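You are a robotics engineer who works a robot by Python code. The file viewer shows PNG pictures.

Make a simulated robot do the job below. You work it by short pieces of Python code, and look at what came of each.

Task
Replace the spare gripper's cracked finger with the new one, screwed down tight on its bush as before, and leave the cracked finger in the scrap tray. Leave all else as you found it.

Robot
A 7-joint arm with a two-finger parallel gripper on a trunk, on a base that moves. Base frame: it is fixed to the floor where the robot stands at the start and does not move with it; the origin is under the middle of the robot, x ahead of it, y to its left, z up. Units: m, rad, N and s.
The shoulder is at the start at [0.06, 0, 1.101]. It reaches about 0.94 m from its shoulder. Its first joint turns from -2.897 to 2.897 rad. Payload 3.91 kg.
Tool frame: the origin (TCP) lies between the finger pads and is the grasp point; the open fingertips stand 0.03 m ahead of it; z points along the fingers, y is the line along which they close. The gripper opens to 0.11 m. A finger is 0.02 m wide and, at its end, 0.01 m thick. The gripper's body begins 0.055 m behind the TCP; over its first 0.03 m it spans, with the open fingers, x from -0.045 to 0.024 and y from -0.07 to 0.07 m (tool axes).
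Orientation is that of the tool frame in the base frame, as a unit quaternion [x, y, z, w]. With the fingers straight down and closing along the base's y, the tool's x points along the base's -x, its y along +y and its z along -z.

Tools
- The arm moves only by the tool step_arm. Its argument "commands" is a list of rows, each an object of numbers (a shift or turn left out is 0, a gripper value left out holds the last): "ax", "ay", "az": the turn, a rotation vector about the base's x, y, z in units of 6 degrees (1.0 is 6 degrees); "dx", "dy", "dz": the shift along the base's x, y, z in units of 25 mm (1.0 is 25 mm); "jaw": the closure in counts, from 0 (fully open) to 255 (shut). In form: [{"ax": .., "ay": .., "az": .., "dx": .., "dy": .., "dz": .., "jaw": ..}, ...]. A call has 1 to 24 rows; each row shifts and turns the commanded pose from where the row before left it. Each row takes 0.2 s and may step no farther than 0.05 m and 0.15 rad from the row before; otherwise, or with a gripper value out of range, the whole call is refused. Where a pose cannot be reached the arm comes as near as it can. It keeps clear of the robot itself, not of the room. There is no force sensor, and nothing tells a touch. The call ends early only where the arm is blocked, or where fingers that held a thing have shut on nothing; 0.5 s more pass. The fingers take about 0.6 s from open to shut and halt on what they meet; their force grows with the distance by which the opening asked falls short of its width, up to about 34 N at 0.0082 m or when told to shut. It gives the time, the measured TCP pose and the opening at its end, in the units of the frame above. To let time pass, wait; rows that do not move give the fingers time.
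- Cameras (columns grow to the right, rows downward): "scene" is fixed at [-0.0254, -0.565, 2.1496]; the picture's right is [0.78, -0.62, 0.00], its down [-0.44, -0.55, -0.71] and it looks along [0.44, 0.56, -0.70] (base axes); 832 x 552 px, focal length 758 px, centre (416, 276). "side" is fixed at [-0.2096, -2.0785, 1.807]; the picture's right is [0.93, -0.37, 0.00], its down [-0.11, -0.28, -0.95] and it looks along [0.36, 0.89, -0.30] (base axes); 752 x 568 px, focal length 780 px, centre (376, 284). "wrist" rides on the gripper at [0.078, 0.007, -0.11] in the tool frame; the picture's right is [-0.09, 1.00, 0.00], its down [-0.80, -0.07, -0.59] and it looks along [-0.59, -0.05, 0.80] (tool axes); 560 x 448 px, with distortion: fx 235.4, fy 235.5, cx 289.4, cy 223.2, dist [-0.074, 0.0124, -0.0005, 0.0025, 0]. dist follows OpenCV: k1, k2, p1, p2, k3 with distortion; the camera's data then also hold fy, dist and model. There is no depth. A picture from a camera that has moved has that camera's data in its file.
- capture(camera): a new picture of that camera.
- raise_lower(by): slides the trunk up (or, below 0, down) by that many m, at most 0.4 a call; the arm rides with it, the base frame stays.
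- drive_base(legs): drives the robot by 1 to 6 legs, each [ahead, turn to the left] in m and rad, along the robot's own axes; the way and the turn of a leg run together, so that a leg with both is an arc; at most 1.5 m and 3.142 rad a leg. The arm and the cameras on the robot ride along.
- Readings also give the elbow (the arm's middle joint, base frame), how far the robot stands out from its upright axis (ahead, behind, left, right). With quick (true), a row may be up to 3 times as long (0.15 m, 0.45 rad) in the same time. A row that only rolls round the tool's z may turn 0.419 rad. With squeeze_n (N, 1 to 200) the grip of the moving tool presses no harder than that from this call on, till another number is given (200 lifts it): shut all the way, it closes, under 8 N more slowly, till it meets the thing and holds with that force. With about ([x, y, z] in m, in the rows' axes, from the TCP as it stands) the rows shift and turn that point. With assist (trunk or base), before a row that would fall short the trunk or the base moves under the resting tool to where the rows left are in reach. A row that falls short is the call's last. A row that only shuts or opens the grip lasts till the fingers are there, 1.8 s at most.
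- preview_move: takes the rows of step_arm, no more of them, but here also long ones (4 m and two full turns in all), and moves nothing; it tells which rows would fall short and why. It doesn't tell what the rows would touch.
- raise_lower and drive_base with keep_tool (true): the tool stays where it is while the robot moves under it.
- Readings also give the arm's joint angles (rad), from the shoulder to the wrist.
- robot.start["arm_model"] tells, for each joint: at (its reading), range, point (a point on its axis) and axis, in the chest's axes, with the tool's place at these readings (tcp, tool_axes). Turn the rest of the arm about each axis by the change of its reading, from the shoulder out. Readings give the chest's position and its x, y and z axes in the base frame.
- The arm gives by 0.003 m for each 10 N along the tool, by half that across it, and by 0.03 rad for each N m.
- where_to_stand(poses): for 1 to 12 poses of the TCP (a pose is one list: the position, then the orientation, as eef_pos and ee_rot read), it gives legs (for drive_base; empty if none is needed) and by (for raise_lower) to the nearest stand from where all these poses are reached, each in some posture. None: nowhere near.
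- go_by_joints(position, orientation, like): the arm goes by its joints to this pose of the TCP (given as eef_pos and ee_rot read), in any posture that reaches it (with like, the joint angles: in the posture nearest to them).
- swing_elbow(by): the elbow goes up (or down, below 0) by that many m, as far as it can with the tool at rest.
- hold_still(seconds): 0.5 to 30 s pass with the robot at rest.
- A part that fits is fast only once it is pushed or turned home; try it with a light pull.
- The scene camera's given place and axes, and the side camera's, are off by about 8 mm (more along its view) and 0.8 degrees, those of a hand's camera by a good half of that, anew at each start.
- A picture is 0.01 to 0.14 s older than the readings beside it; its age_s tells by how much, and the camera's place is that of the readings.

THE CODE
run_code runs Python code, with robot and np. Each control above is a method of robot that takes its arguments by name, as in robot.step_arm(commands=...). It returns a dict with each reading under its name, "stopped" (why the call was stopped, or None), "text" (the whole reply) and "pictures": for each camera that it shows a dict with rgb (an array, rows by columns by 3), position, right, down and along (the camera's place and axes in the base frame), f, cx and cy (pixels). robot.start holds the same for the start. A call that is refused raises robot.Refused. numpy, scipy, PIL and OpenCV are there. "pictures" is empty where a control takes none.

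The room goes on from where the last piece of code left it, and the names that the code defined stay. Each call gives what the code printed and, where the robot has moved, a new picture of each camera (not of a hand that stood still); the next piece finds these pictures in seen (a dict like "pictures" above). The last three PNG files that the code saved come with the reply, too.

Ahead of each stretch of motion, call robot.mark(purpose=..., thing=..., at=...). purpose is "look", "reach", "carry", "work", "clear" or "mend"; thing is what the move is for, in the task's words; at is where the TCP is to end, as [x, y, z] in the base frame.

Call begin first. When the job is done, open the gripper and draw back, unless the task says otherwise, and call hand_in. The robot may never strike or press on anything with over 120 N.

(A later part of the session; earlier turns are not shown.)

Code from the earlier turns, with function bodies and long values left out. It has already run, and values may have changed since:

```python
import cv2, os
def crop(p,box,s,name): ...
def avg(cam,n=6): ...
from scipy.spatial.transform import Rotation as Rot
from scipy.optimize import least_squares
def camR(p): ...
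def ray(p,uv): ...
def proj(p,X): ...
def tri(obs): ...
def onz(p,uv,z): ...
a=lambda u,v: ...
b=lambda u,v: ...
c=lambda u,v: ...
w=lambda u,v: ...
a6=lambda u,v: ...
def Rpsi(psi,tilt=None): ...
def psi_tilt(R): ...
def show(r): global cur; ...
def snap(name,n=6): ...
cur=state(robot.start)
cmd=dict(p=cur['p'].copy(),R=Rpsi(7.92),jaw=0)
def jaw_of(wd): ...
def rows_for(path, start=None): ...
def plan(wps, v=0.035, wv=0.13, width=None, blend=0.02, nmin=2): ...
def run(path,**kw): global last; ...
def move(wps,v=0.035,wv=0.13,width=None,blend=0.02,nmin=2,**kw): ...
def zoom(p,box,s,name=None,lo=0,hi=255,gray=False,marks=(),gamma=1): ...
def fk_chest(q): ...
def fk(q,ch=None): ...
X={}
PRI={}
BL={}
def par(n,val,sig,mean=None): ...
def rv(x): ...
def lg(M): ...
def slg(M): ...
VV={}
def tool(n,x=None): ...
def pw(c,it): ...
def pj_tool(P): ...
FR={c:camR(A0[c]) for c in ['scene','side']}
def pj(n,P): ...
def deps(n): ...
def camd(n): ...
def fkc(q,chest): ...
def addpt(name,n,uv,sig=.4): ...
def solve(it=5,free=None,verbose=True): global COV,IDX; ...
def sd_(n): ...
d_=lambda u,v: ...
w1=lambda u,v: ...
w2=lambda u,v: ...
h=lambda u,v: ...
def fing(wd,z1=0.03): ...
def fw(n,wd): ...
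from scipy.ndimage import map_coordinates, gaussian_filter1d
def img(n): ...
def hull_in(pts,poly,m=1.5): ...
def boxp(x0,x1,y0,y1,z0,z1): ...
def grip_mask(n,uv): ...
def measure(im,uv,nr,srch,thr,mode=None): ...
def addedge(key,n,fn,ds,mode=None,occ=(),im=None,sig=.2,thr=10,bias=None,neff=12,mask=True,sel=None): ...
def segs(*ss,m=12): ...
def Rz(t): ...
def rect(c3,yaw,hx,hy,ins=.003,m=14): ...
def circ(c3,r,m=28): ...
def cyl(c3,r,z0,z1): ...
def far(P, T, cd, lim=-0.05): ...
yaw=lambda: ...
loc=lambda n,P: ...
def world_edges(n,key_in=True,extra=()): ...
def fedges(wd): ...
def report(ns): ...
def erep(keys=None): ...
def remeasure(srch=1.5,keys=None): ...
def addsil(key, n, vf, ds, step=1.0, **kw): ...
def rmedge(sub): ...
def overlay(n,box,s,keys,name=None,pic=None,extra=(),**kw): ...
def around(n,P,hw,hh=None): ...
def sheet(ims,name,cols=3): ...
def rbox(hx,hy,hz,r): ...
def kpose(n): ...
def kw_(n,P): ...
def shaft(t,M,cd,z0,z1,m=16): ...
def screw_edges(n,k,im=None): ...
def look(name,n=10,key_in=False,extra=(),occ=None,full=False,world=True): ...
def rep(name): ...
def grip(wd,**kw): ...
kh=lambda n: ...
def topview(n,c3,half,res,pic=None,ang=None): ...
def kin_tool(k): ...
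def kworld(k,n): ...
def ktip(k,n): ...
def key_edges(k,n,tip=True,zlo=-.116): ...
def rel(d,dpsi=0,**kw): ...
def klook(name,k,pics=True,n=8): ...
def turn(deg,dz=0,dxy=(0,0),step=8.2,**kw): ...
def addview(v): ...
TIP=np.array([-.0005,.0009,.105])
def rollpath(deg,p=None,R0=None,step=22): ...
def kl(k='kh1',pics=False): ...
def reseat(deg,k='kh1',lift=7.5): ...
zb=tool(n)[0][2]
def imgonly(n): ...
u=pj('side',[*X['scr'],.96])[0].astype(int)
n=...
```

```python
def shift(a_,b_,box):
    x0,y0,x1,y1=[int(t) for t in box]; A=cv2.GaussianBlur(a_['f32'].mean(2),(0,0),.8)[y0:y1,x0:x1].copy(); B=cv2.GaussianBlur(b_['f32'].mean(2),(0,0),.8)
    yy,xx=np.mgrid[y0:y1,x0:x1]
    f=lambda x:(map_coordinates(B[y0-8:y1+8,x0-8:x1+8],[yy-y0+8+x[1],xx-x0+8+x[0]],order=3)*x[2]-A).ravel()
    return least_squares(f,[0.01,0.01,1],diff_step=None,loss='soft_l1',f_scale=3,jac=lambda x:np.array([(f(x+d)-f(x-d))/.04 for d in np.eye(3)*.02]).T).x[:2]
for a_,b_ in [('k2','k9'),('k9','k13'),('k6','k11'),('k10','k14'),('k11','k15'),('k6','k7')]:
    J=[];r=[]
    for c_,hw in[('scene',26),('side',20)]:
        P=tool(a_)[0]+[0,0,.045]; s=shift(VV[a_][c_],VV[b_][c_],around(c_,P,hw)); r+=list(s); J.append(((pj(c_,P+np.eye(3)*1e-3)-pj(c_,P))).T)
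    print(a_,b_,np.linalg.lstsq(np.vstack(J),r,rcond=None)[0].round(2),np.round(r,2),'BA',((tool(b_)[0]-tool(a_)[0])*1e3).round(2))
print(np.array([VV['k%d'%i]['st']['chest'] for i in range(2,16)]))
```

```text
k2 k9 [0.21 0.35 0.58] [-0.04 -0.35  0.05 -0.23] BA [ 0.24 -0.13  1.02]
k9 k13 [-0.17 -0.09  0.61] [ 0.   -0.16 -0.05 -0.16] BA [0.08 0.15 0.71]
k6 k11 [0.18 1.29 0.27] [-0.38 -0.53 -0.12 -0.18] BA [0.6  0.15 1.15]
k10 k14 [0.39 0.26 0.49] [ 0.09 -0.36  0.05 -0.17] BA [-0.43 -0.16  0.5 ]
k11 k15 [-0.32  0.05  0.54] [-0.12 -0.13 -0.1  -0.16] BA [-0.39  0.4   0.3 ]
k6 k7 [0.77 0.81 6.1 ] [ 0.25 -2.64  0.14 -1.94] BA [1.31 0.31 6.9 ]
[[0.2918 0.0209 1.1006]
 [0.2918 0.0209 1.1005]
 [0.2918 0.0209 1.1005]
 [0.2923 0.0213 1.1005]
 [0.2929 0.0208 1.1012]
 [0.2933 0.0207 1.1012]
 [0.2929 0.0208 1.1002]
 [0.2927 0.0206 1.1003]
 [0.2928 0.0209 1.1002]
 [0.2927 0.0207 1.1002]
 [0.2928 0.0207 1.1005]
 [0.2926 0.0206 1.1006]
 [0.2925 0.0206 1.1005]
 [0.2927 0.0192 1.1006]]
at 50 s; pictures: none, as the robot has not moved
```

```python
zb=tool('k15')[0][2]; n=reseat(-302); print('seat diff mm',(tool(n)[0][2]-zb)*1e3, imgonly(n)[0][2]*1e3)
if abs(tool(n)[0][2]-zb)<.0009:
    turn(151,dz=.6); n=kl(); print(imgonly(n)[0][2]*1e3)
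    turn(151,dz=.3); n=kl(pics=True); print(imgonly(n)[0][2]*1e3)
```

```text
t 54.4 p [0.7229 0.1082 1.0716] psi -144.98 z-lean [-0.11 -0.03] w 0.0161 q [-0.482  0.145 -0.443  2.142  0.084  0.871  2.656] stop None
   err mm [0.89 0.69 0.1 ] rot deg [-0.03  0.11  0.32]
k16 true [0.7235 0.1084 1.0699] psi -144.81 lean [-0.08  0.13] true-cmd [ 1.47  0.86 -1.6 ] [0.13 0.08 0.49] true-fk [-0.16  2.1   0.29] [0.03 0.02 0.07]
tip [0.7235 0.1075 0.9647] minus screw [0.98 0.88]
t 55.4 p [0.7215 0.1063 1.0667] psi -144.83 z-lean [0.04 0.25] w 0.0161 q [-0.555  0.155 -0.527  2.15   0.11   0.859  2.627] stop None
   err mm [ 0.47 -0.32  3.  ] rot deg [ 0.25 -0.04  0.47]
k17 true [0.7226 0.1067 1.0661] psi -144.66 lean [0.03 0.33] true-cmd [1.57 0.08 2.4 ] [ 0.33 -0.03  0.64] true-fk [-0.27  1.3   0.26] [0.02 0.   0.14]
tip [0.7229 0.1062 0.9609] minus screw [ 0.31 -0.41]
seat diff mm 0.383418734773322 1066.0909531411305
t 59.6 p [0.7218 0.1064 1.0683] psi 5.62 z-lean [0.33 0.25] w 0.0161 q [-0.267  0.134 -0.215  2.152  0.042  0.852  0.065] stop None
   err mm [1.08 1.75 4.  ] rot deg [ 0.25 -0.33 -0.08]
k18 true [0.7215 0.1054 1.0667] psi 5.08 lean [0.23 0.27] true-cmd [0.8  0.74 2.38] [ 0.27 -0.23 -0.62] true-fk [-1.5   1.07 -0.09] [ 0.04  0.09 -0.65]
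tip [0.7223 0.107  0.9615] minus screw [-0.22  0.34]
1066.4886258422405
t 63.7 p [0.722  0.1072 1.0664] psi 156.93 z-lean [-0.02 -0.11] w 0.0161 q [-0.005  0.138  0.072  2.145 -0.012  0.86  -2.519] stop None
   err mm [0.06 0.97 1.8 ] rot deg [-0.11  0.02  0.23]
k19 true [0.7234 0.1072 1.0664] psi 155.95 lean [-0.   -0.03] true-cmd [1.5  0.98 1.82] [-0.03  0.   -0.75] true-fk [0.03 1.35 0.1 ] [ 0.01 -0.06 -1.14]
tip [0.7226 0.1064 0.9613] minus screw [ 0.04 -0.19]
1066.6176754841267
at 64 s; pictures: scene, wrist, side, b.png
```

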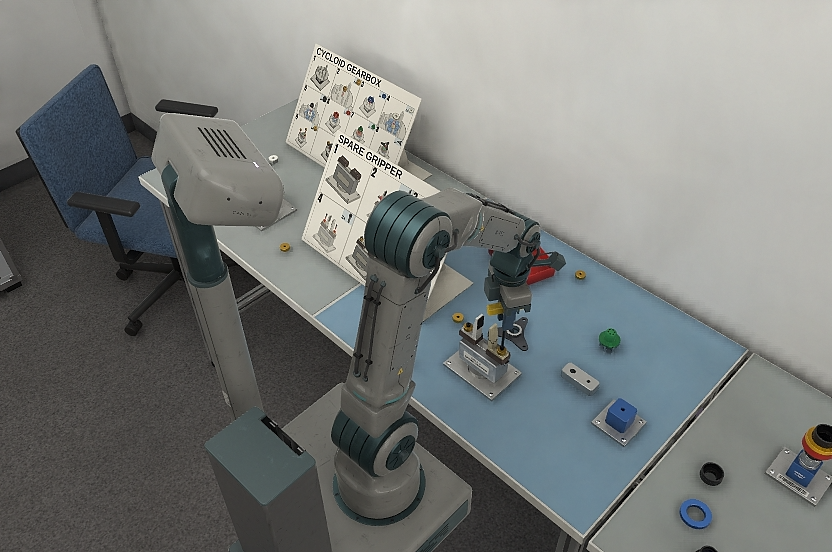

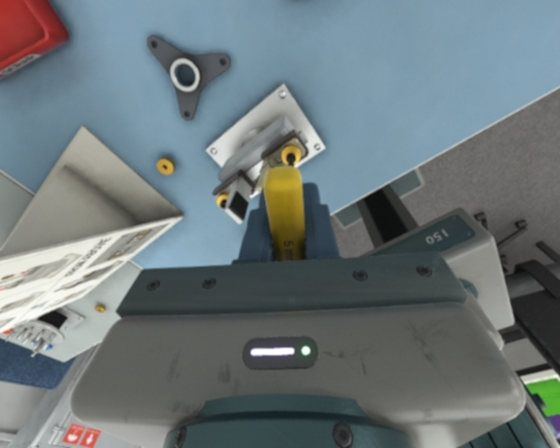

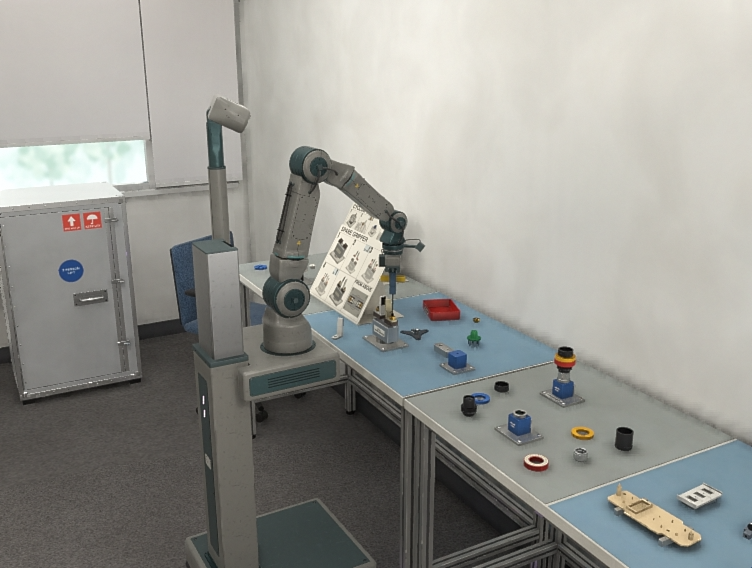

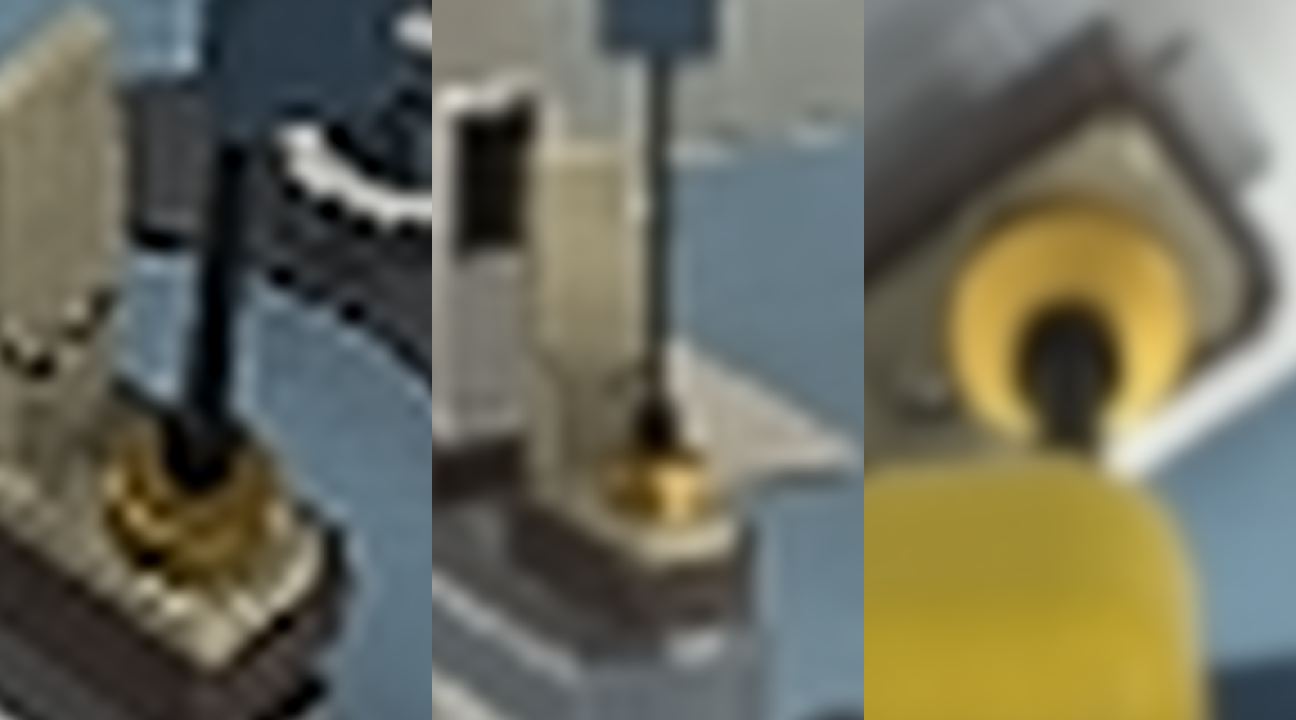

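```python
def stroke():
    global n
    zb=tool(n)[0][2]; n=reseat(-302); print('seat diff mm',(tool(n)[0][2]-zb)*1e3); zs=[imgonly(n)[0][2]*1e3]
    if abs(tool(n)[0][2]-zb)<.0009:
        turn(151,dz=.65); n=kl(); zs.append(imgonly(n)[0][2]*1e3)
        turn(151,dz=.35); n=kl(pics=True); zs.append(imgonly(n)[0][2]*1e3)
    print('Z',np.round(zs,2))
n='k19'; stroke()
```

```text
t 67.7 p [0.7229 0.107  1.0697] psi -144.98 z-lean [0.33 0.1 ] w 0.0161 q [-0.485  0.141 -0.447  2.147  0.079  0.864  2.66 ] stop None
   err mm [ 0.96  0.77 -2.4 ] rot deg [ 0.1  -0.33  0.32]
k20 true [0.7227 0.1068 1.0697] psi -144.73 lean [0.23 0.06] true-cmd [ 0.76  0.58 -2.41] [ 0.06 -0.23  0.57] true-fk [-0.59  1.88  0.06] [0.07 0.06 0.27]
tip [0.7233 0.1058 0.9645] minus screw [ 0.79 -0.8 ]
t 68.9 p [0.722  0.108  1.0668] psi -144.98 z-lean [0.22 0.07] w 0.0161 q [-0.483  0.148 -0.445  2.149  0.084  0.857  2.656] stop None
   err mm [0.84 0.97 2.5 ] rot deg [ 0.07 -0.22  0.32]
k21 true [0.7226 0.1073 1.0669] psi -144.82 lean [0.21 0.04] true-cmd [1.44 0.23 2.57] [ 0.04 -0.21  0.48] true-fk [-0.64  1.99  0.08] [ 0.02 -0.    0.14]
tip [0.7232 0.1062 0.9617] minus screw [ 0.65 -0.39]
seat diff mm 0.44325777116349663
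t 73.1 p [0.7219 0.1071 1.067 ] psi 5.73 z-lean [0.1  0.23] w 0.0161 q [-0.208  0.134 -0.15   2.152  0.03   0.853  0.075] stop None
   err mm [1.05 2.04 2.05] rot deg [ 0.23 -0.1   0.03]
k22 true [0.7218 0.1058 1.0673] psi 5.45 lean [0.14 0.16] true-cmd [0.91 0.78 2.36] [ 0.16 -0.14 -0.25] true-fk [-0.75  1.1   0.79] [-0.01  0.03 -0.46]
tip [0.7224 0.1072 0.9622] minus screw [-0.15  0.59]
t 77.2 p [0.7231 0.1073 1.0681] psi 157.04 z-lean [ 0.07 -0.25] w 0.0161 q [ 0.049  0.138  0.131  2.145 -0.028  0.859 -2.501] stop None
   err mm [1.03 0.66 2.8 ] rot deg [-0.25 -0.07  0.34]
k23 true [0.7235 0.1071 1.0674] psi 156.36 lean [ 0.15 -0.21] true-cmd [1.47 0.42 2.09] [-0.21 -0.15 -0.34] true-fk [-0.35  1.56  0.49] [ 0.03 -0.06 -0.55]
tip [0.723  0.1059 0.9622] minus screw [ 0.42 -0.7 ]
Z [1066.85 1067.41 1067.36]
at 77 s; pictures: scene, wrist, side, b.png
```

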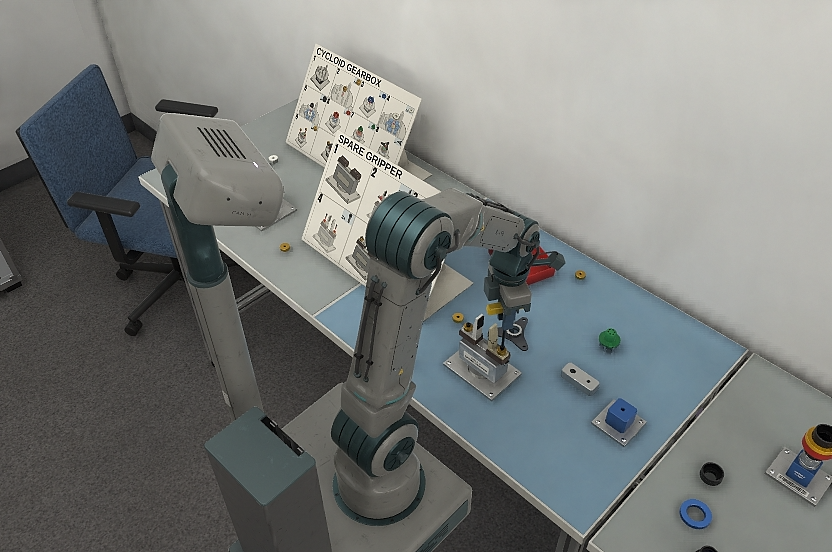

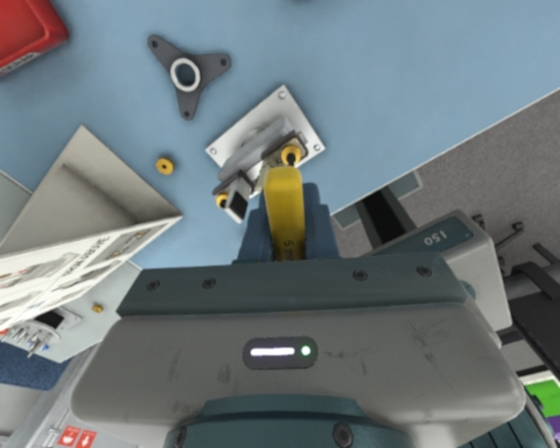

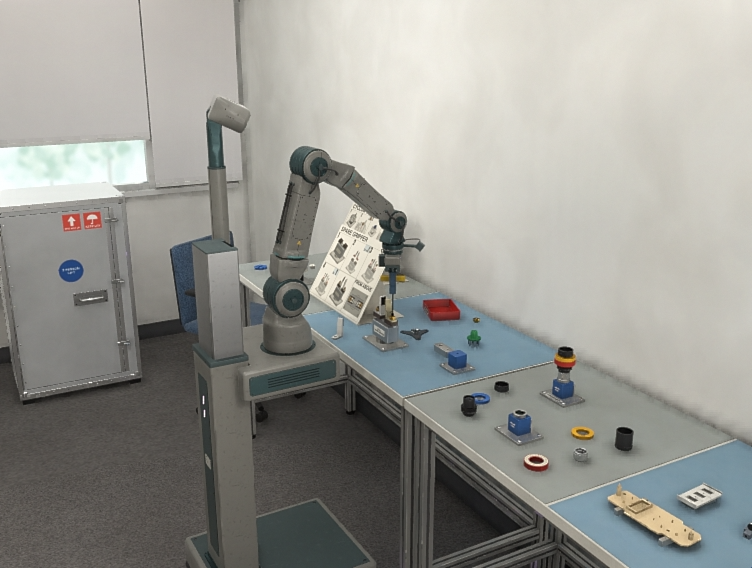

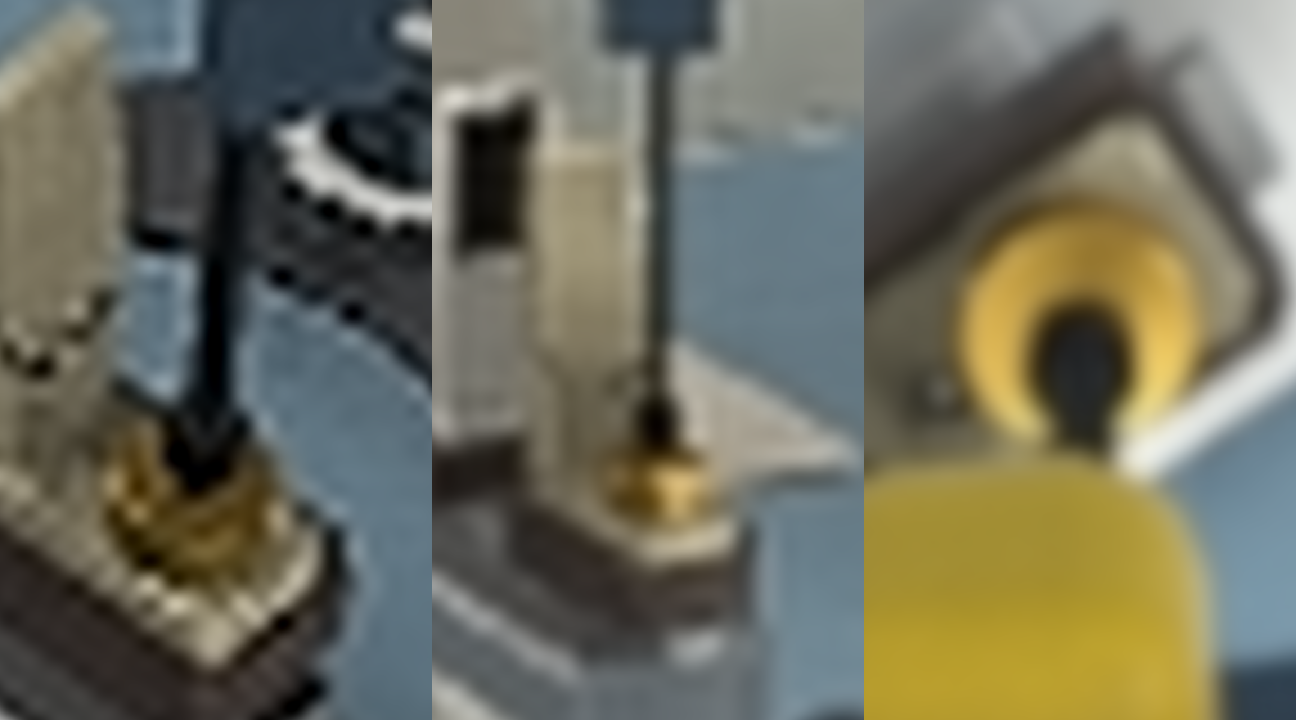

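```python
def rows_for(path,start=None):
    s=start or cmd; p,R=np.round(s['p'],4),s['R']; rows=[]
    for (p2,R2,j) in path:
        p2=np.round(p2,4); d=(p2-p)/0.025; av=(R2*R.inv()).as_rotvec(degrees=True)/6
        row=dict(dx=d[0],dy=d[1],dz=d[2],ax=av[0],ay=av[1],az=av[2])
        if j is not None: row['jaw']=j
        rows.append({k:float(x) for k,x in row.items()}); p,R=p2,R2
    return rows
cmd['p']=cmd['p']+[.001,.0005,-.0034]
def reseat(deg,k='kh1',lift=6.5,press=1.5):
    zt=tool(n)[0][2]; up=np.r_[cmd['p'][:2],zt+lift*1e-3]
    run([((cmd['p']+up)/2,cmd['R'],None),(up,cmd['R'],None),(up,cmd['R'],None)]+rollpath(deg,up)); m=kl(k)
    e=X['scr']-ktip(k,m)[:2]; p0=cmd['p']+np.r_[e,0]; ez=tool(m)[0][2]-cmd['p'][2]
    move([(p0+[0,0,-.0015],cmd['R']),(np.r_[p0[:2],zt-ez-press*1e-3],cmd['R'])],v=.0025); return kl(k)
def stroke():
    global n
    zb=tool(n)[0][2]; n=reseat(-302); print('seat diff mm',(tool(n)[0][2]-zb)*1e3); zs=[imgonly(n)[0][2]*1e3]
    if abs(tool(n)[0][2]-zb)<.0009:
        turn(151,dz=.4); n=kl(pics=True); zs.append(imgonly(n)[0][2]*1e3)
    print('Z',np.round(zs,2))
stroke()
```

```text
t 81.2 p [0.7214 0.1065 1.0749] psi -144.72 z-lean [0. 0.] w 0.0161 q [-0.351  0.129 -0.3    2.138  0.049  0.883  2.686] stop None
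   err mm [-1.67 -0.64  1.01] rot deg [0.   0.   0.58]
k24 true [0.7227 0.1065 1.0741] psi -144.69 lean [-0.02  0.  ] true-cmd [-0.33 -0.65  0.25] [0.   0.02 0.61] true-fk [-0.07  1.11  0.16] [ 0.06 -0.08 -0.  ]
tip [0.7229 0.1054 0.969 ] minus screw [ 0.37 -1.24]
t 82.4 p [0.7216 0.1082 1.0667] psi -144.62 z-lean [ 0.03 -0.11] w 0.0161 q [-0.351  0.141 -0.298  2.147  0.052  0.862  2.683] stop None
   err mm [-1.11 -0.17  1.05] rot deg [-0.11 -0.03  0.68]
k25 true [0.7224 0.1078 1.0674] psi -144.49 lean [-0.04 -0.06] true-cmd [-0.31 -0.53  1.72] [-0.06  0.04  0.81] true-fk [-0.38  1.55  0.31] [ 0.08 -0.02  0.04]
tip [0.7225 0.1066 0.9622] minus screw [-0.  0.]
seat diff mm -0.02720406362377581
t 87.3 p [0.7211 0.1069 1.0692] psi 6.07 z-lean [0.1  0.23] w 0.0161 q [-0.106  0.133 -0.042  2.15   0.012  0.857  0.091] stop None
   err mm [-1.3   0.5   3.15] rot deg [ 0.23 -0.1   0.37]
k26 true [0.7214 0.1059 1.0679] psi 6.44 lean [0.04 0.1 ] true-cmd [-1.   -0.54  1.81] [ 0.1  -0.05  0.74] true-fk [-1.41  1.81  0.88] [-0.09 -0.04  0.47]
tip [0.7218 0.1071 0.9627] minus screw [-0.69  0.51]
Z [1067.43 1067.77]
at 88 s; pictures: scene, wrist, side, b.png
```

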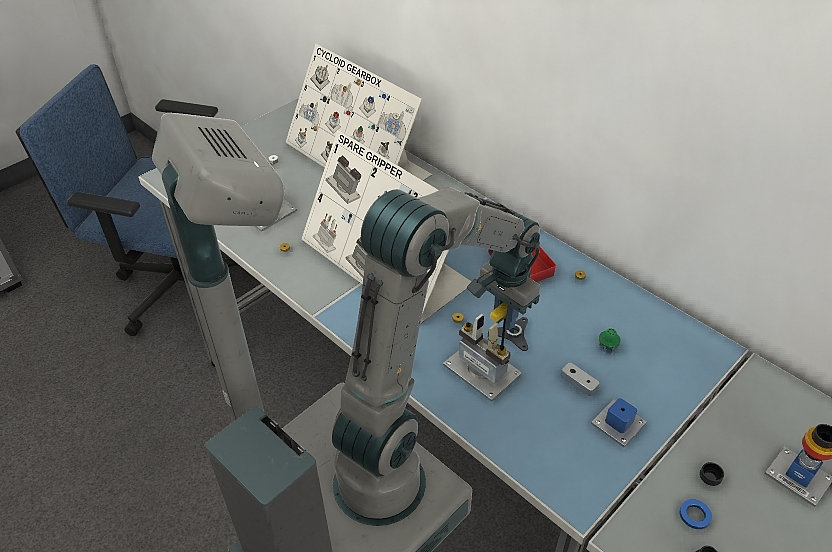

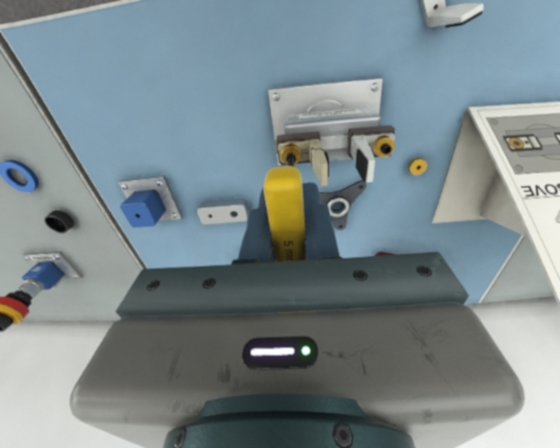

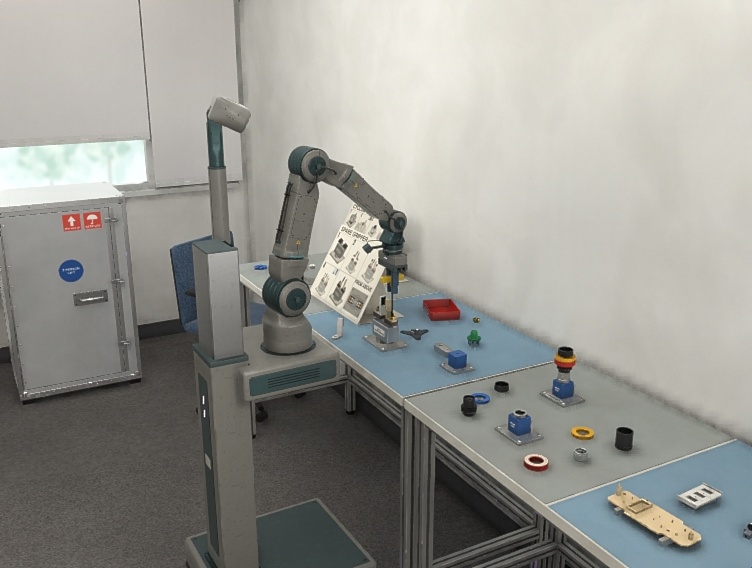

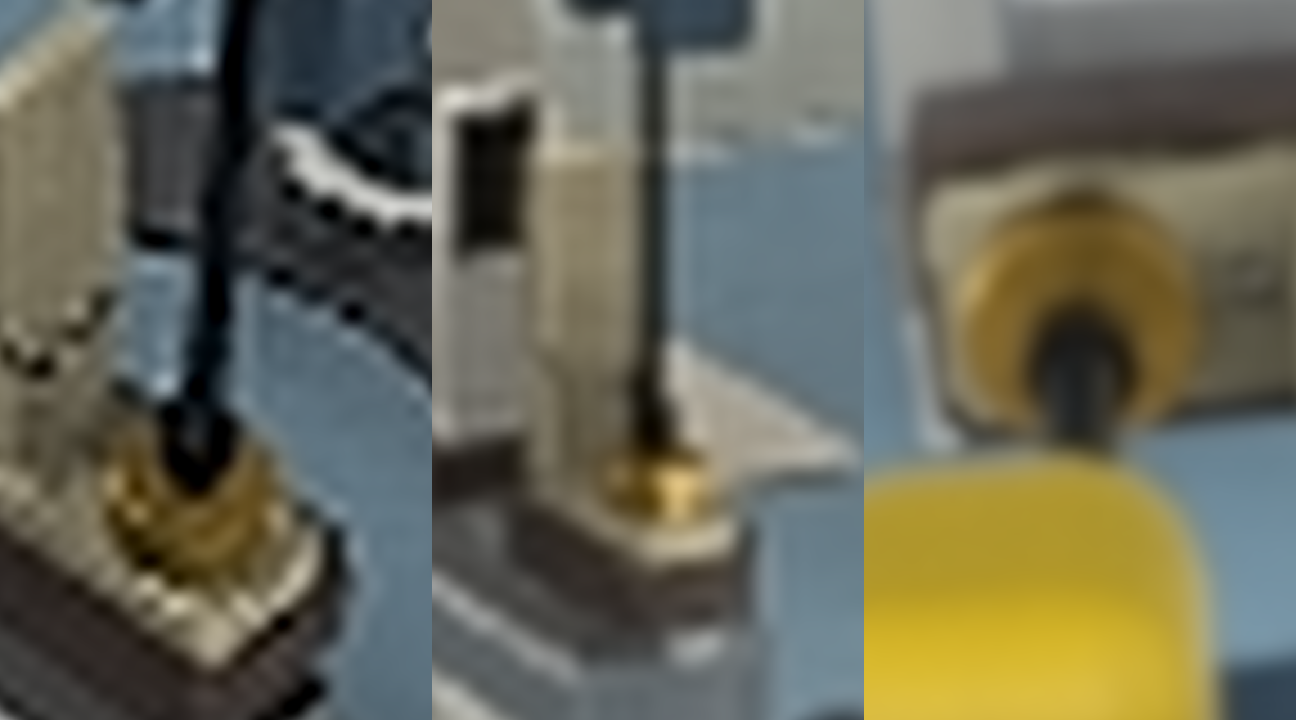

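```python
turn(151,dz=0,dxy=(.3,0)); n=kl(pics=True); print(imgonly(n)[0][2]*1e3)
```

```text
t 91.9 p [0.7228 0.1069 1.0693] psi 156.93 z-lean [ 0.18 -0.27] w 0.0161 q [ 0.056  0.136  0.141  2.143 -0.031  0.864 -2.496] stop None
   err mm [-1.12 -1.08  3.25] rot deg [-0.27 -0.18  0.23]
k27 true [0.7234 0.1075 1.0679] psi 156.94 lean [ 0.12 -0.29] true-cmd [-0.5  -0.45  1.83] [-0.29 -0.12  0.24] true-fk [ 0.29 -0.18  0.87] [ 0.03 -0.05  0.04]
tip [0.7228 0.1062 0.9627] minus screw [ 0.25 -0.38]
1067.4265027008478
at 92 s; pictures: scene, wrist, side, b.png
```

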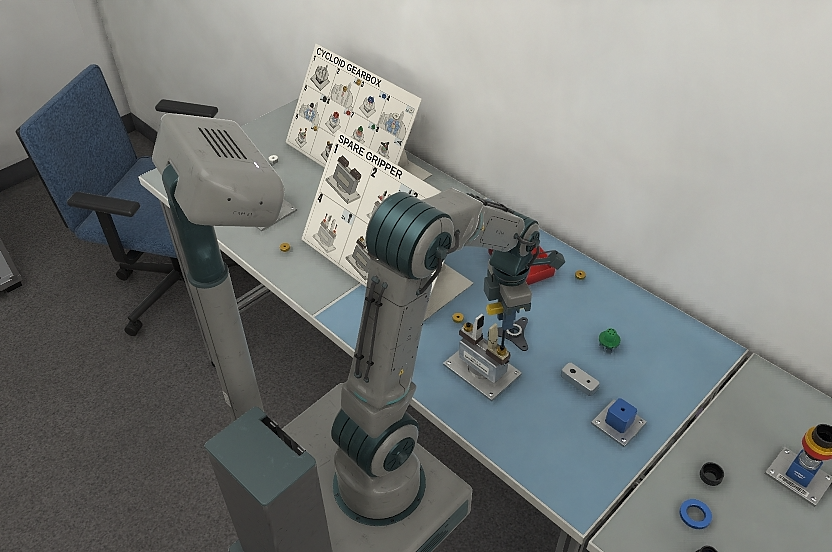

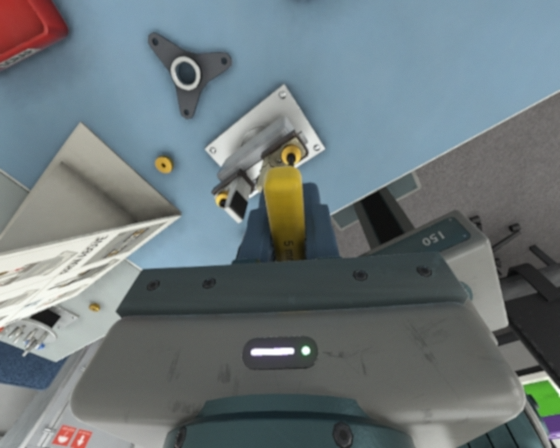

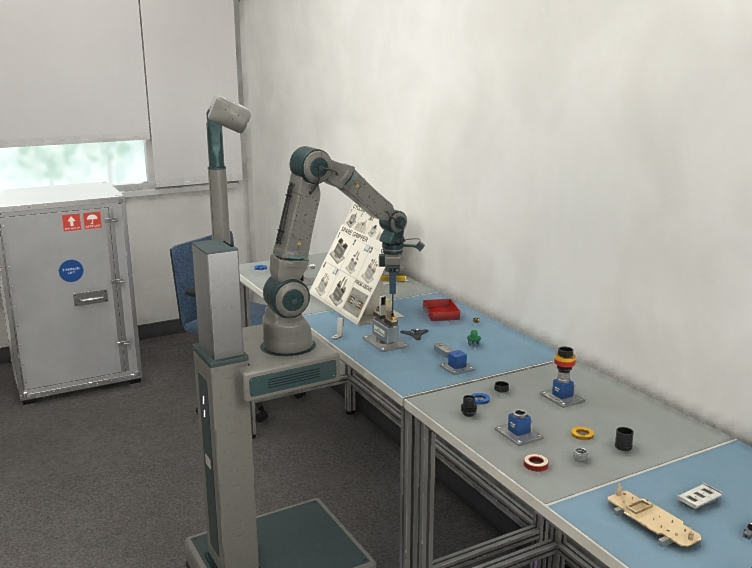

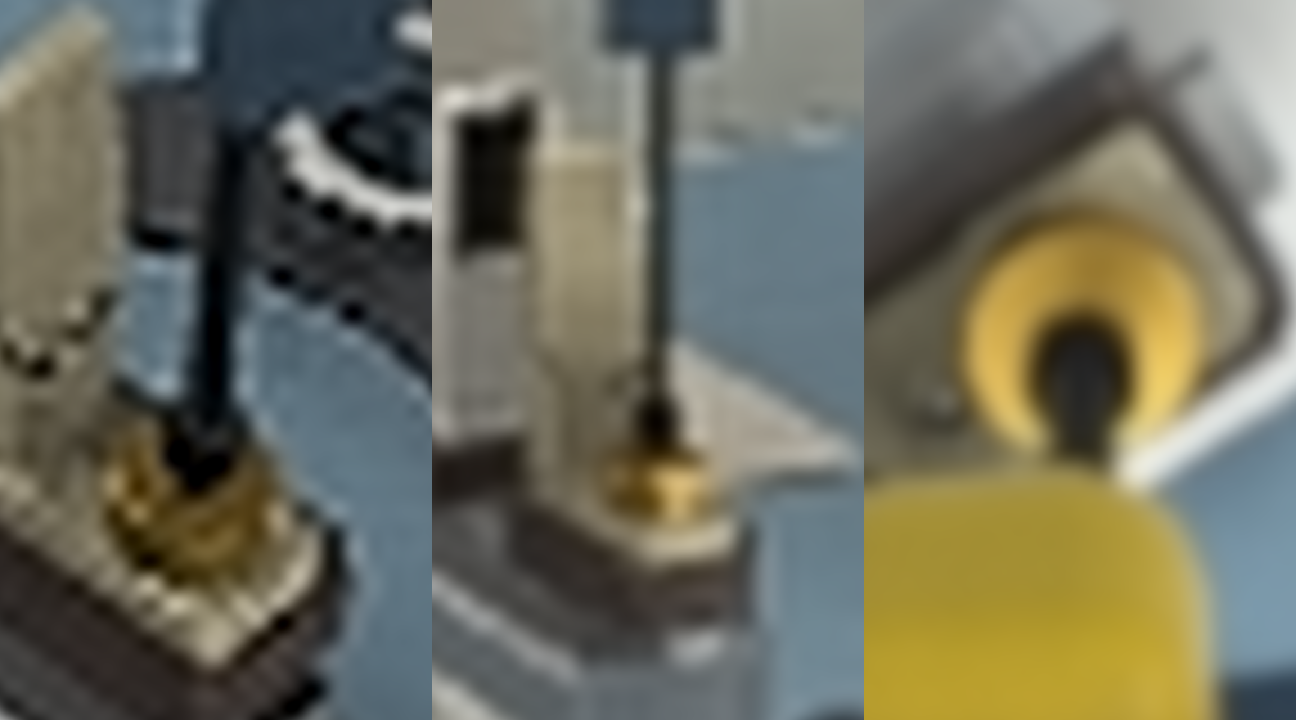

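```python
robot.mark(purpose='carry',thing='hex key back to its holder',at=[0.8407,-0.1254,0.963])
rel([0,0,16],v=.006); n=kl(pics=True)
```

```text
t 93.1 p [0.7228 0.1071 1.0814] psi 156.93 z-lean [ 0.18 -0.27] w 0.0161 q [ 0.059  0.113  0.143  2.124 -0.026  0.904 -2.501] stop None
   err mm [-1.12 -0.88 -0.65] rot deg [-0.27 -0.18  0.23]
k28 true [0.7232 0.1076 1.0811] psi 156.92 lean [ 0.14 -0.29] true-cmd [-0.76 -0.38 -0.95] [-0.29 -0.14  0.22] true-fk [-0.05 -0.29 -0.16] [0.01 0.03 0.  ]
tip [0.7226 0.1063 0.9759] minus screw [ 0.03 -0.3 ]
at 93 s; pictures: scene, wrist, side, b.png
```

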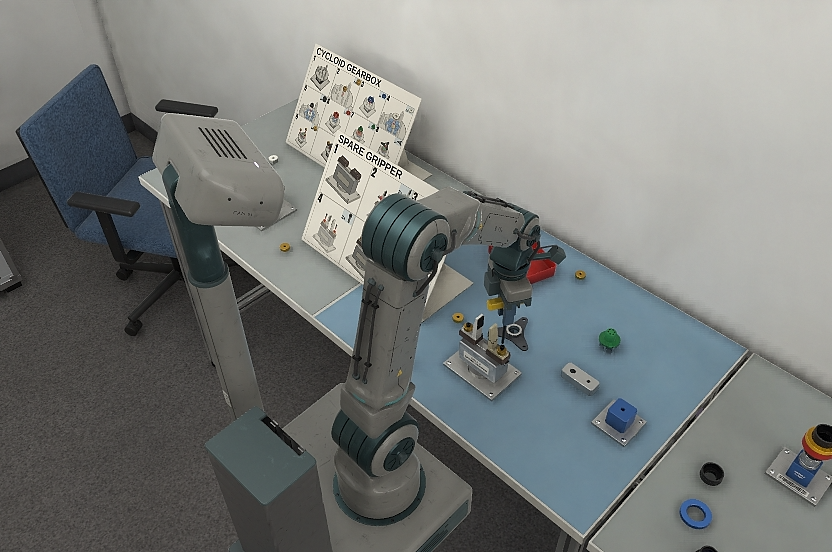

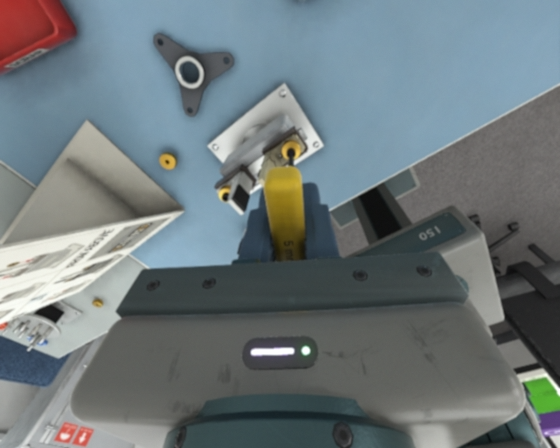

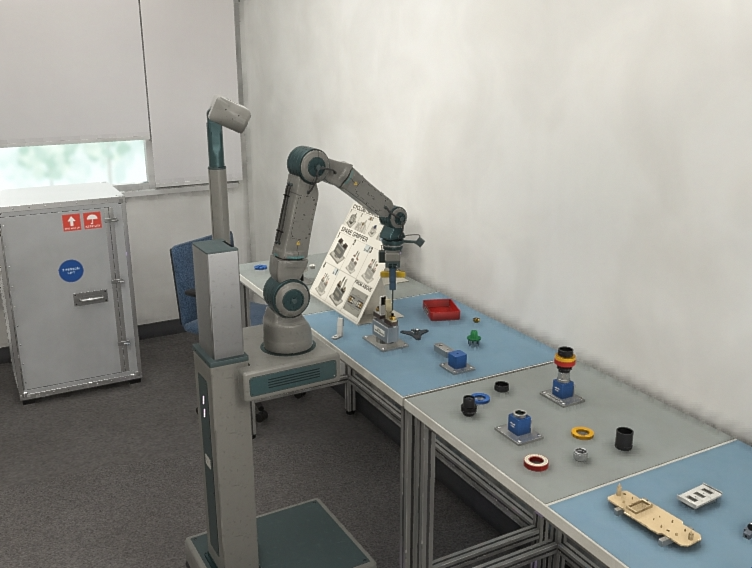

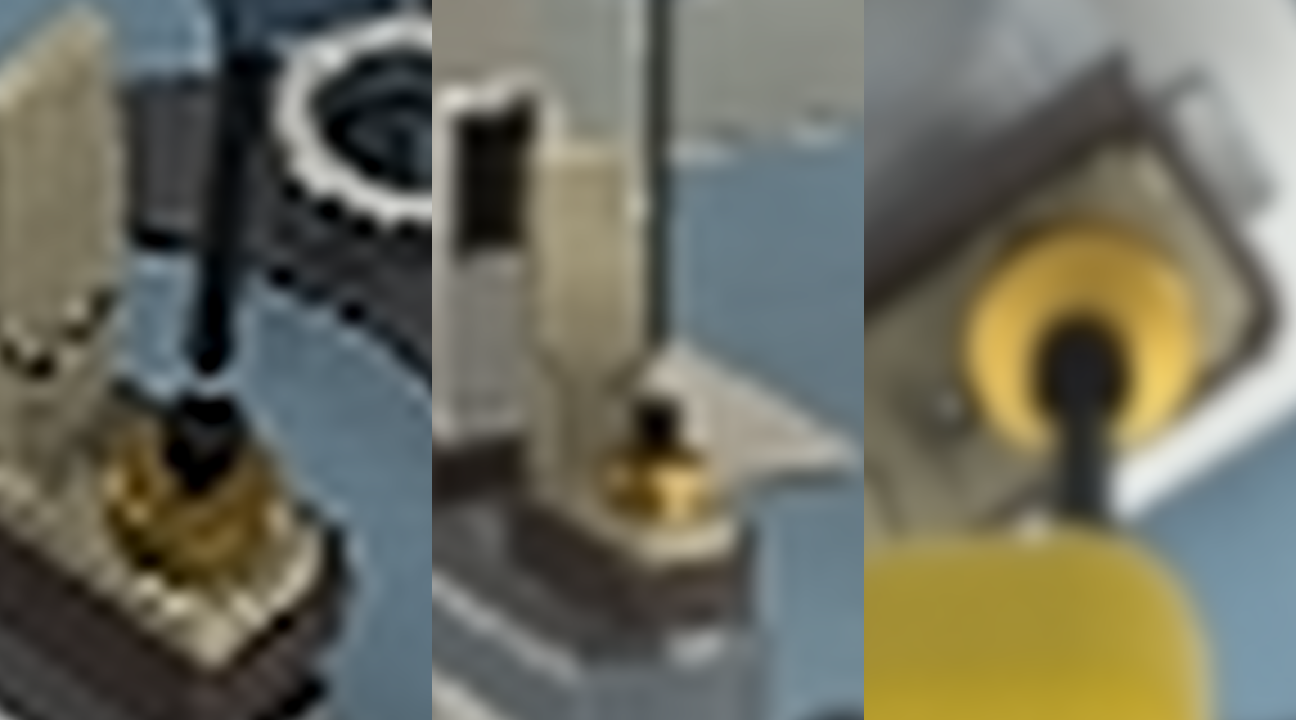

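```python
def rebase(n):
    # make the tracked command read as the true pose (free air only)
    t,M=tool(n); cmd['p']=t.copy(); cmd['R']=Rot.from_matrix(M)
rebase('k28')
R1=Rpsi(96.8); pK=np.r_[X['kp'][:2],0.907]-R1.apply(TIP)
move([([0.76,0.034,1.08],Rpsi(135)),(pK+[0,0,.012],R1),(pK,R1,.012)],v=.035)
v=look('kret',occ=[kh('kret'),lambda:cyl(X['kp'],.003,.9,1.0)]); print(ktip('kh1','kret'),X['kp'][:2])
hp=np.r_[X['kp'][:2],.899]
sheet([zoom(v[c_],around(c_,hp+[0,0,.01],12,20),18,marks=[pj(c_,hp)]) for c_ in FR]+[zoom(v['wrist'],around('kret',hp,18,30),12,marks=[pj('kret',hp)])],'b.png')
```

```text
t 95.8 p [ 0.8417 -0.1263  1.013 ] psi 97.13 z-lean [0.14 0.33] w 0.0161 q [ 0.323  0.518 -0.164  1.751  0.113  0.88  -2.094] stop None
   err mm [-0.02 -0.53  1.  ] rot deg [ 0.33 -0.14  0.33]
kret true [ 0.8423 -0.127   1.0129] psi 97.19 lean [0.21 0.27] true-cmd [ 0.56 -1.2   0.91] [ 0.27 -0.21  0.39] true-fk [-0.19 -0.66  0.4 ] [ 0.02 -0.03  0.09]
[ 0.8416 -0.1261  0.9078] [ 0.8408 -0.1254]
at 96 s; pictures: scene, wrist, side, b.png
```

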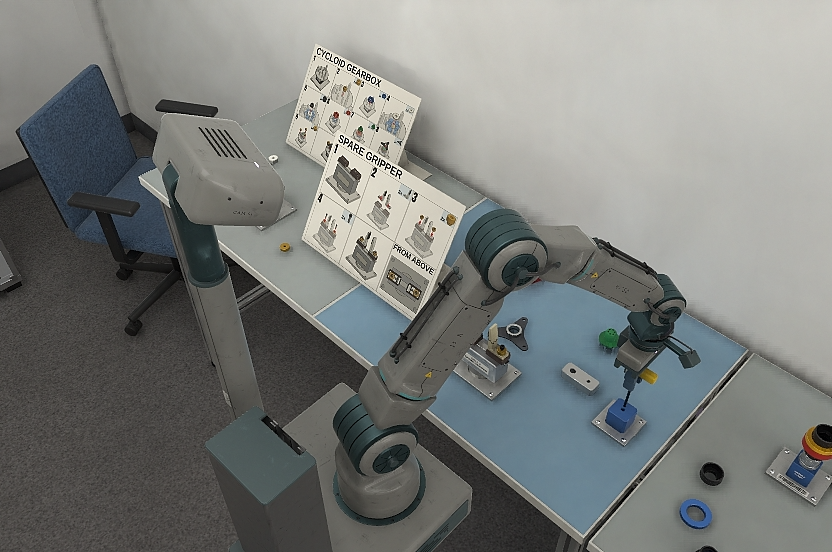

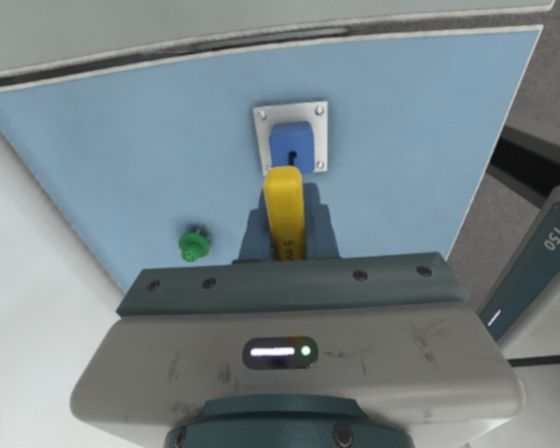

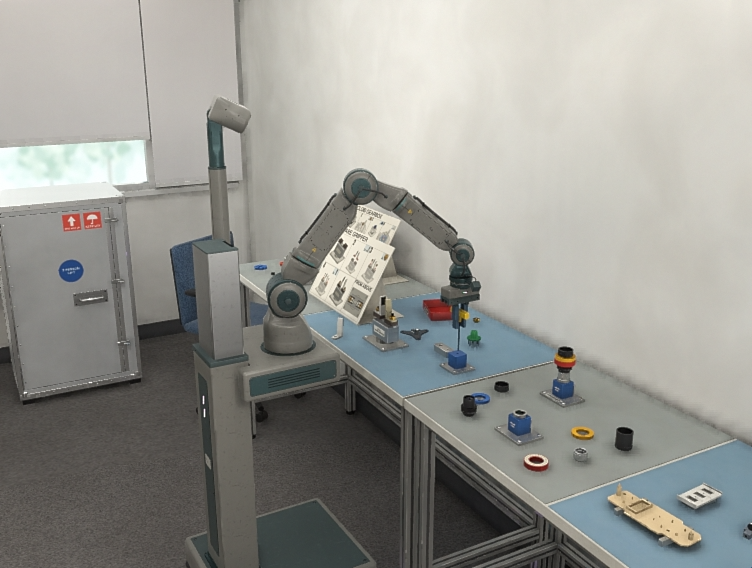

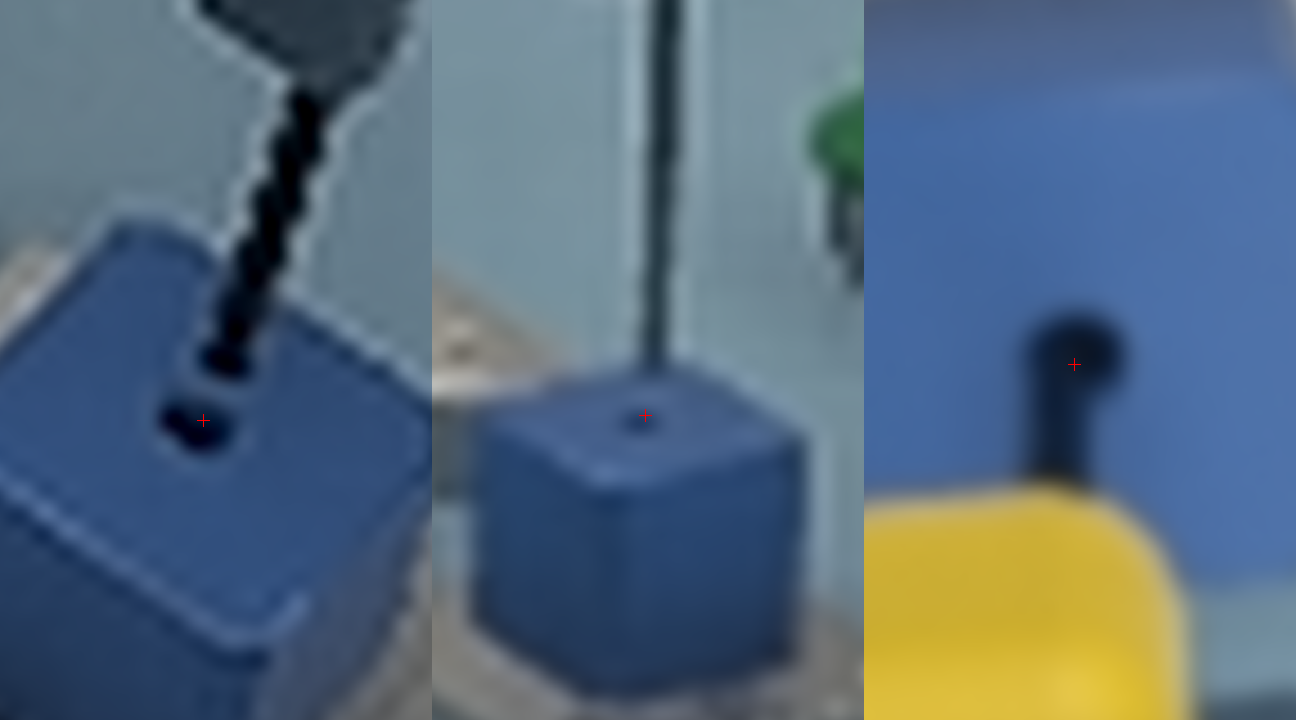

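```python
rebase('kret'); 
tipc=ktip('kh1','kret')[:2]+[-.0013,.0006]
pK=np.r_[tipc,0.903]-R1.apply(TIP)
move([(pK,R1,.004),(pK+[0,0,-.010],R1,.005)])
if cur['p'][2]-cmd['p'][2]<.0025:
    move([(np.r_[pK[:2]+[.0002,0],.9628],R1)],v=.015)
v=look('kin',occ=[kh('kin')]); print(ktip('kh1','kin'))
```

```text
t 97.2 p [ 0.8412 -0.1255  0.9977] psi 96.73 z-lean [-0.15 -0.17] w 0.0161 q [ 0.316  0.539 -0.164  1.766  0.11   0.846 -2.079] stop None
   err mm [-0.04  0.42 -0.3 ] rot deg [-0.17  0.15 -0.07]
t 98.3 p [ 0.8406 -0.1254  0.9626] psi 96.73 z-lean [-0.24 -0.1 ] w 0.0161 q [ 0.326  0.595 -0.15   1.787  0.117  0.77  -2.086] stop None
   err mm [-0.84  0.52 -0.2 ] rot deg [-0.1   0.24 -0.07]
kin true [ 0.8415 -0.1257  0.963 ] psi 96.76 lean [-0.16 -0.15] true-cmd [0.11 0.18 0.17] [-0.15  0.16 -0.04] true-fk [-0.76 -1.94  0.24] [ 0.02  0.01 -0.05]
[ 0.8402 -0.1257  0.8578]
at 98 s; pictures: scene, wrist, side
```

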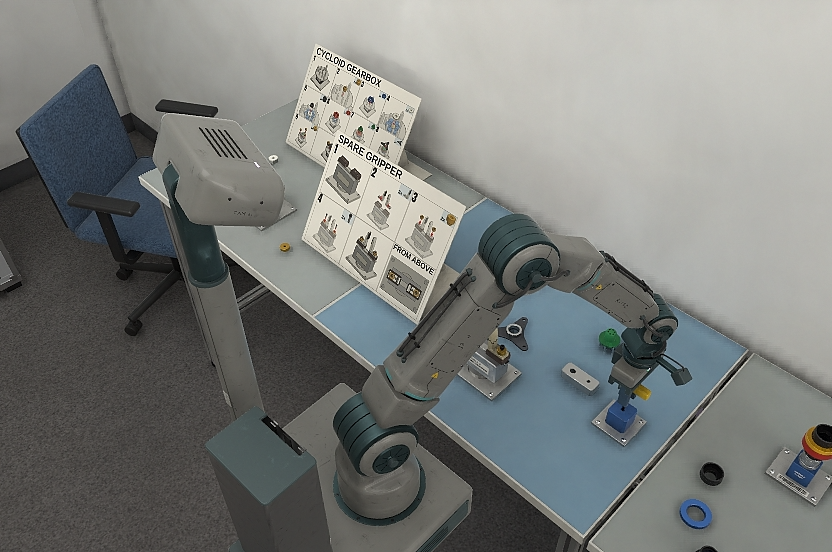

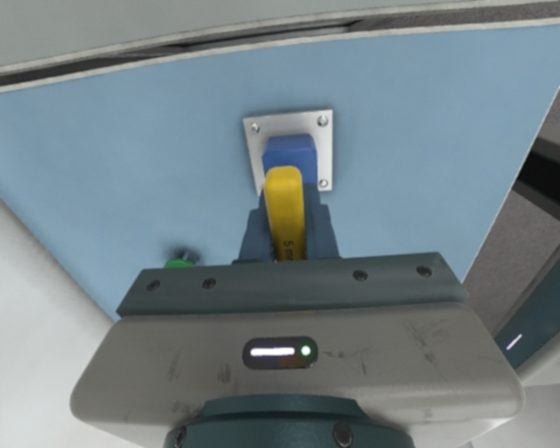

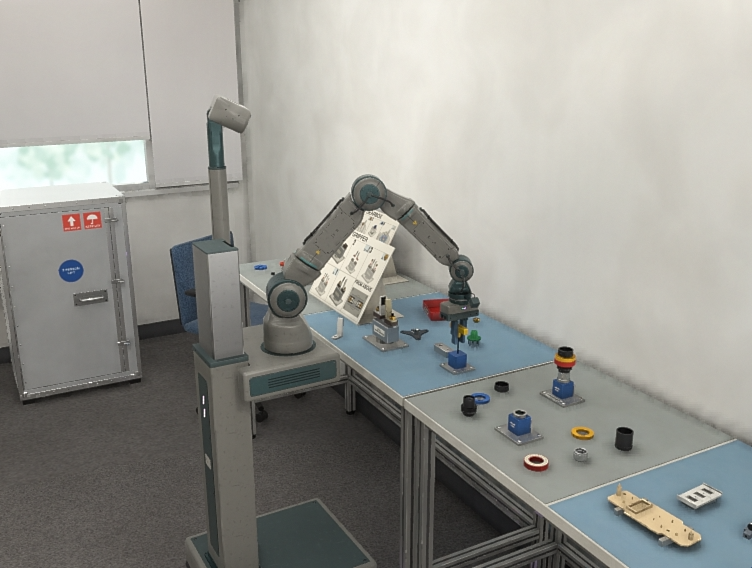

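```python
robot.mark(purpose='clear',thing='hex key',at=[0.8413,-0.1258,1.03])
grip(.036)
robot.mark(purpose='reach',thing='bush with its loose screw',at=[0.7225,0.1066,0.979])
move([([0.8413,-0.1258,1.035],R1,.025),([0.74,0.05,1.04],R1),([0.7235,0.098,1.02],R1),([*X['scr'],1.004],R1,.015)])
v=look('bush0',n=16,key_in=True); erep(['@bush0'])
zoom(v['wrist'],(220,90,370,240),7,'a.png');
```

```text
t 98.8 p [ 0.8406 -0.1253  0.9626] psi 96.73 z-lean [-0.24 -0.1 ] w 0.0363 q [ 0.326  0.597 -0.15   1.787  0.117  0.77  -2.086] stop None
   err mm [-0.84  0.62 -0.2 ] rot deg [-0.1   0.24 -0.07]
t 101.9 p [0.722  0.1084 1.0021] psi 96.57 z-lean [-0.23 -0.26] w 0.0363 q [-0.091  0.253 -0.017  2.218  0.003  0.675 -1.477] stop None
   err mm [-0.54  1.79 -1.9 ] rot deg [-0.26  0.23 -0.23]
bush0 true [0.7222 0.1075 1.0027] psi 96.69 lean [-0.2 -0.3] true-cmd [-0.31  0.91 -1.31] [-0.3   0.2  -0.11] true-fk [ 0.18 -0.61  0.8 ] [-0.03 -0.04 -0.01]
{'gp@bush0': (41, 0.05, 0.26), 'pk@bush0': (33, 0.08, 0.3), 'pB@bush0': (21, 0.15, 0.15), 'ringo@bush0': (28, -0.01, 0.15), 'ringi@bush0': (28, 0.14, 0.18)}
at 102 s; pictures: scene, wrist, side, a.png
```

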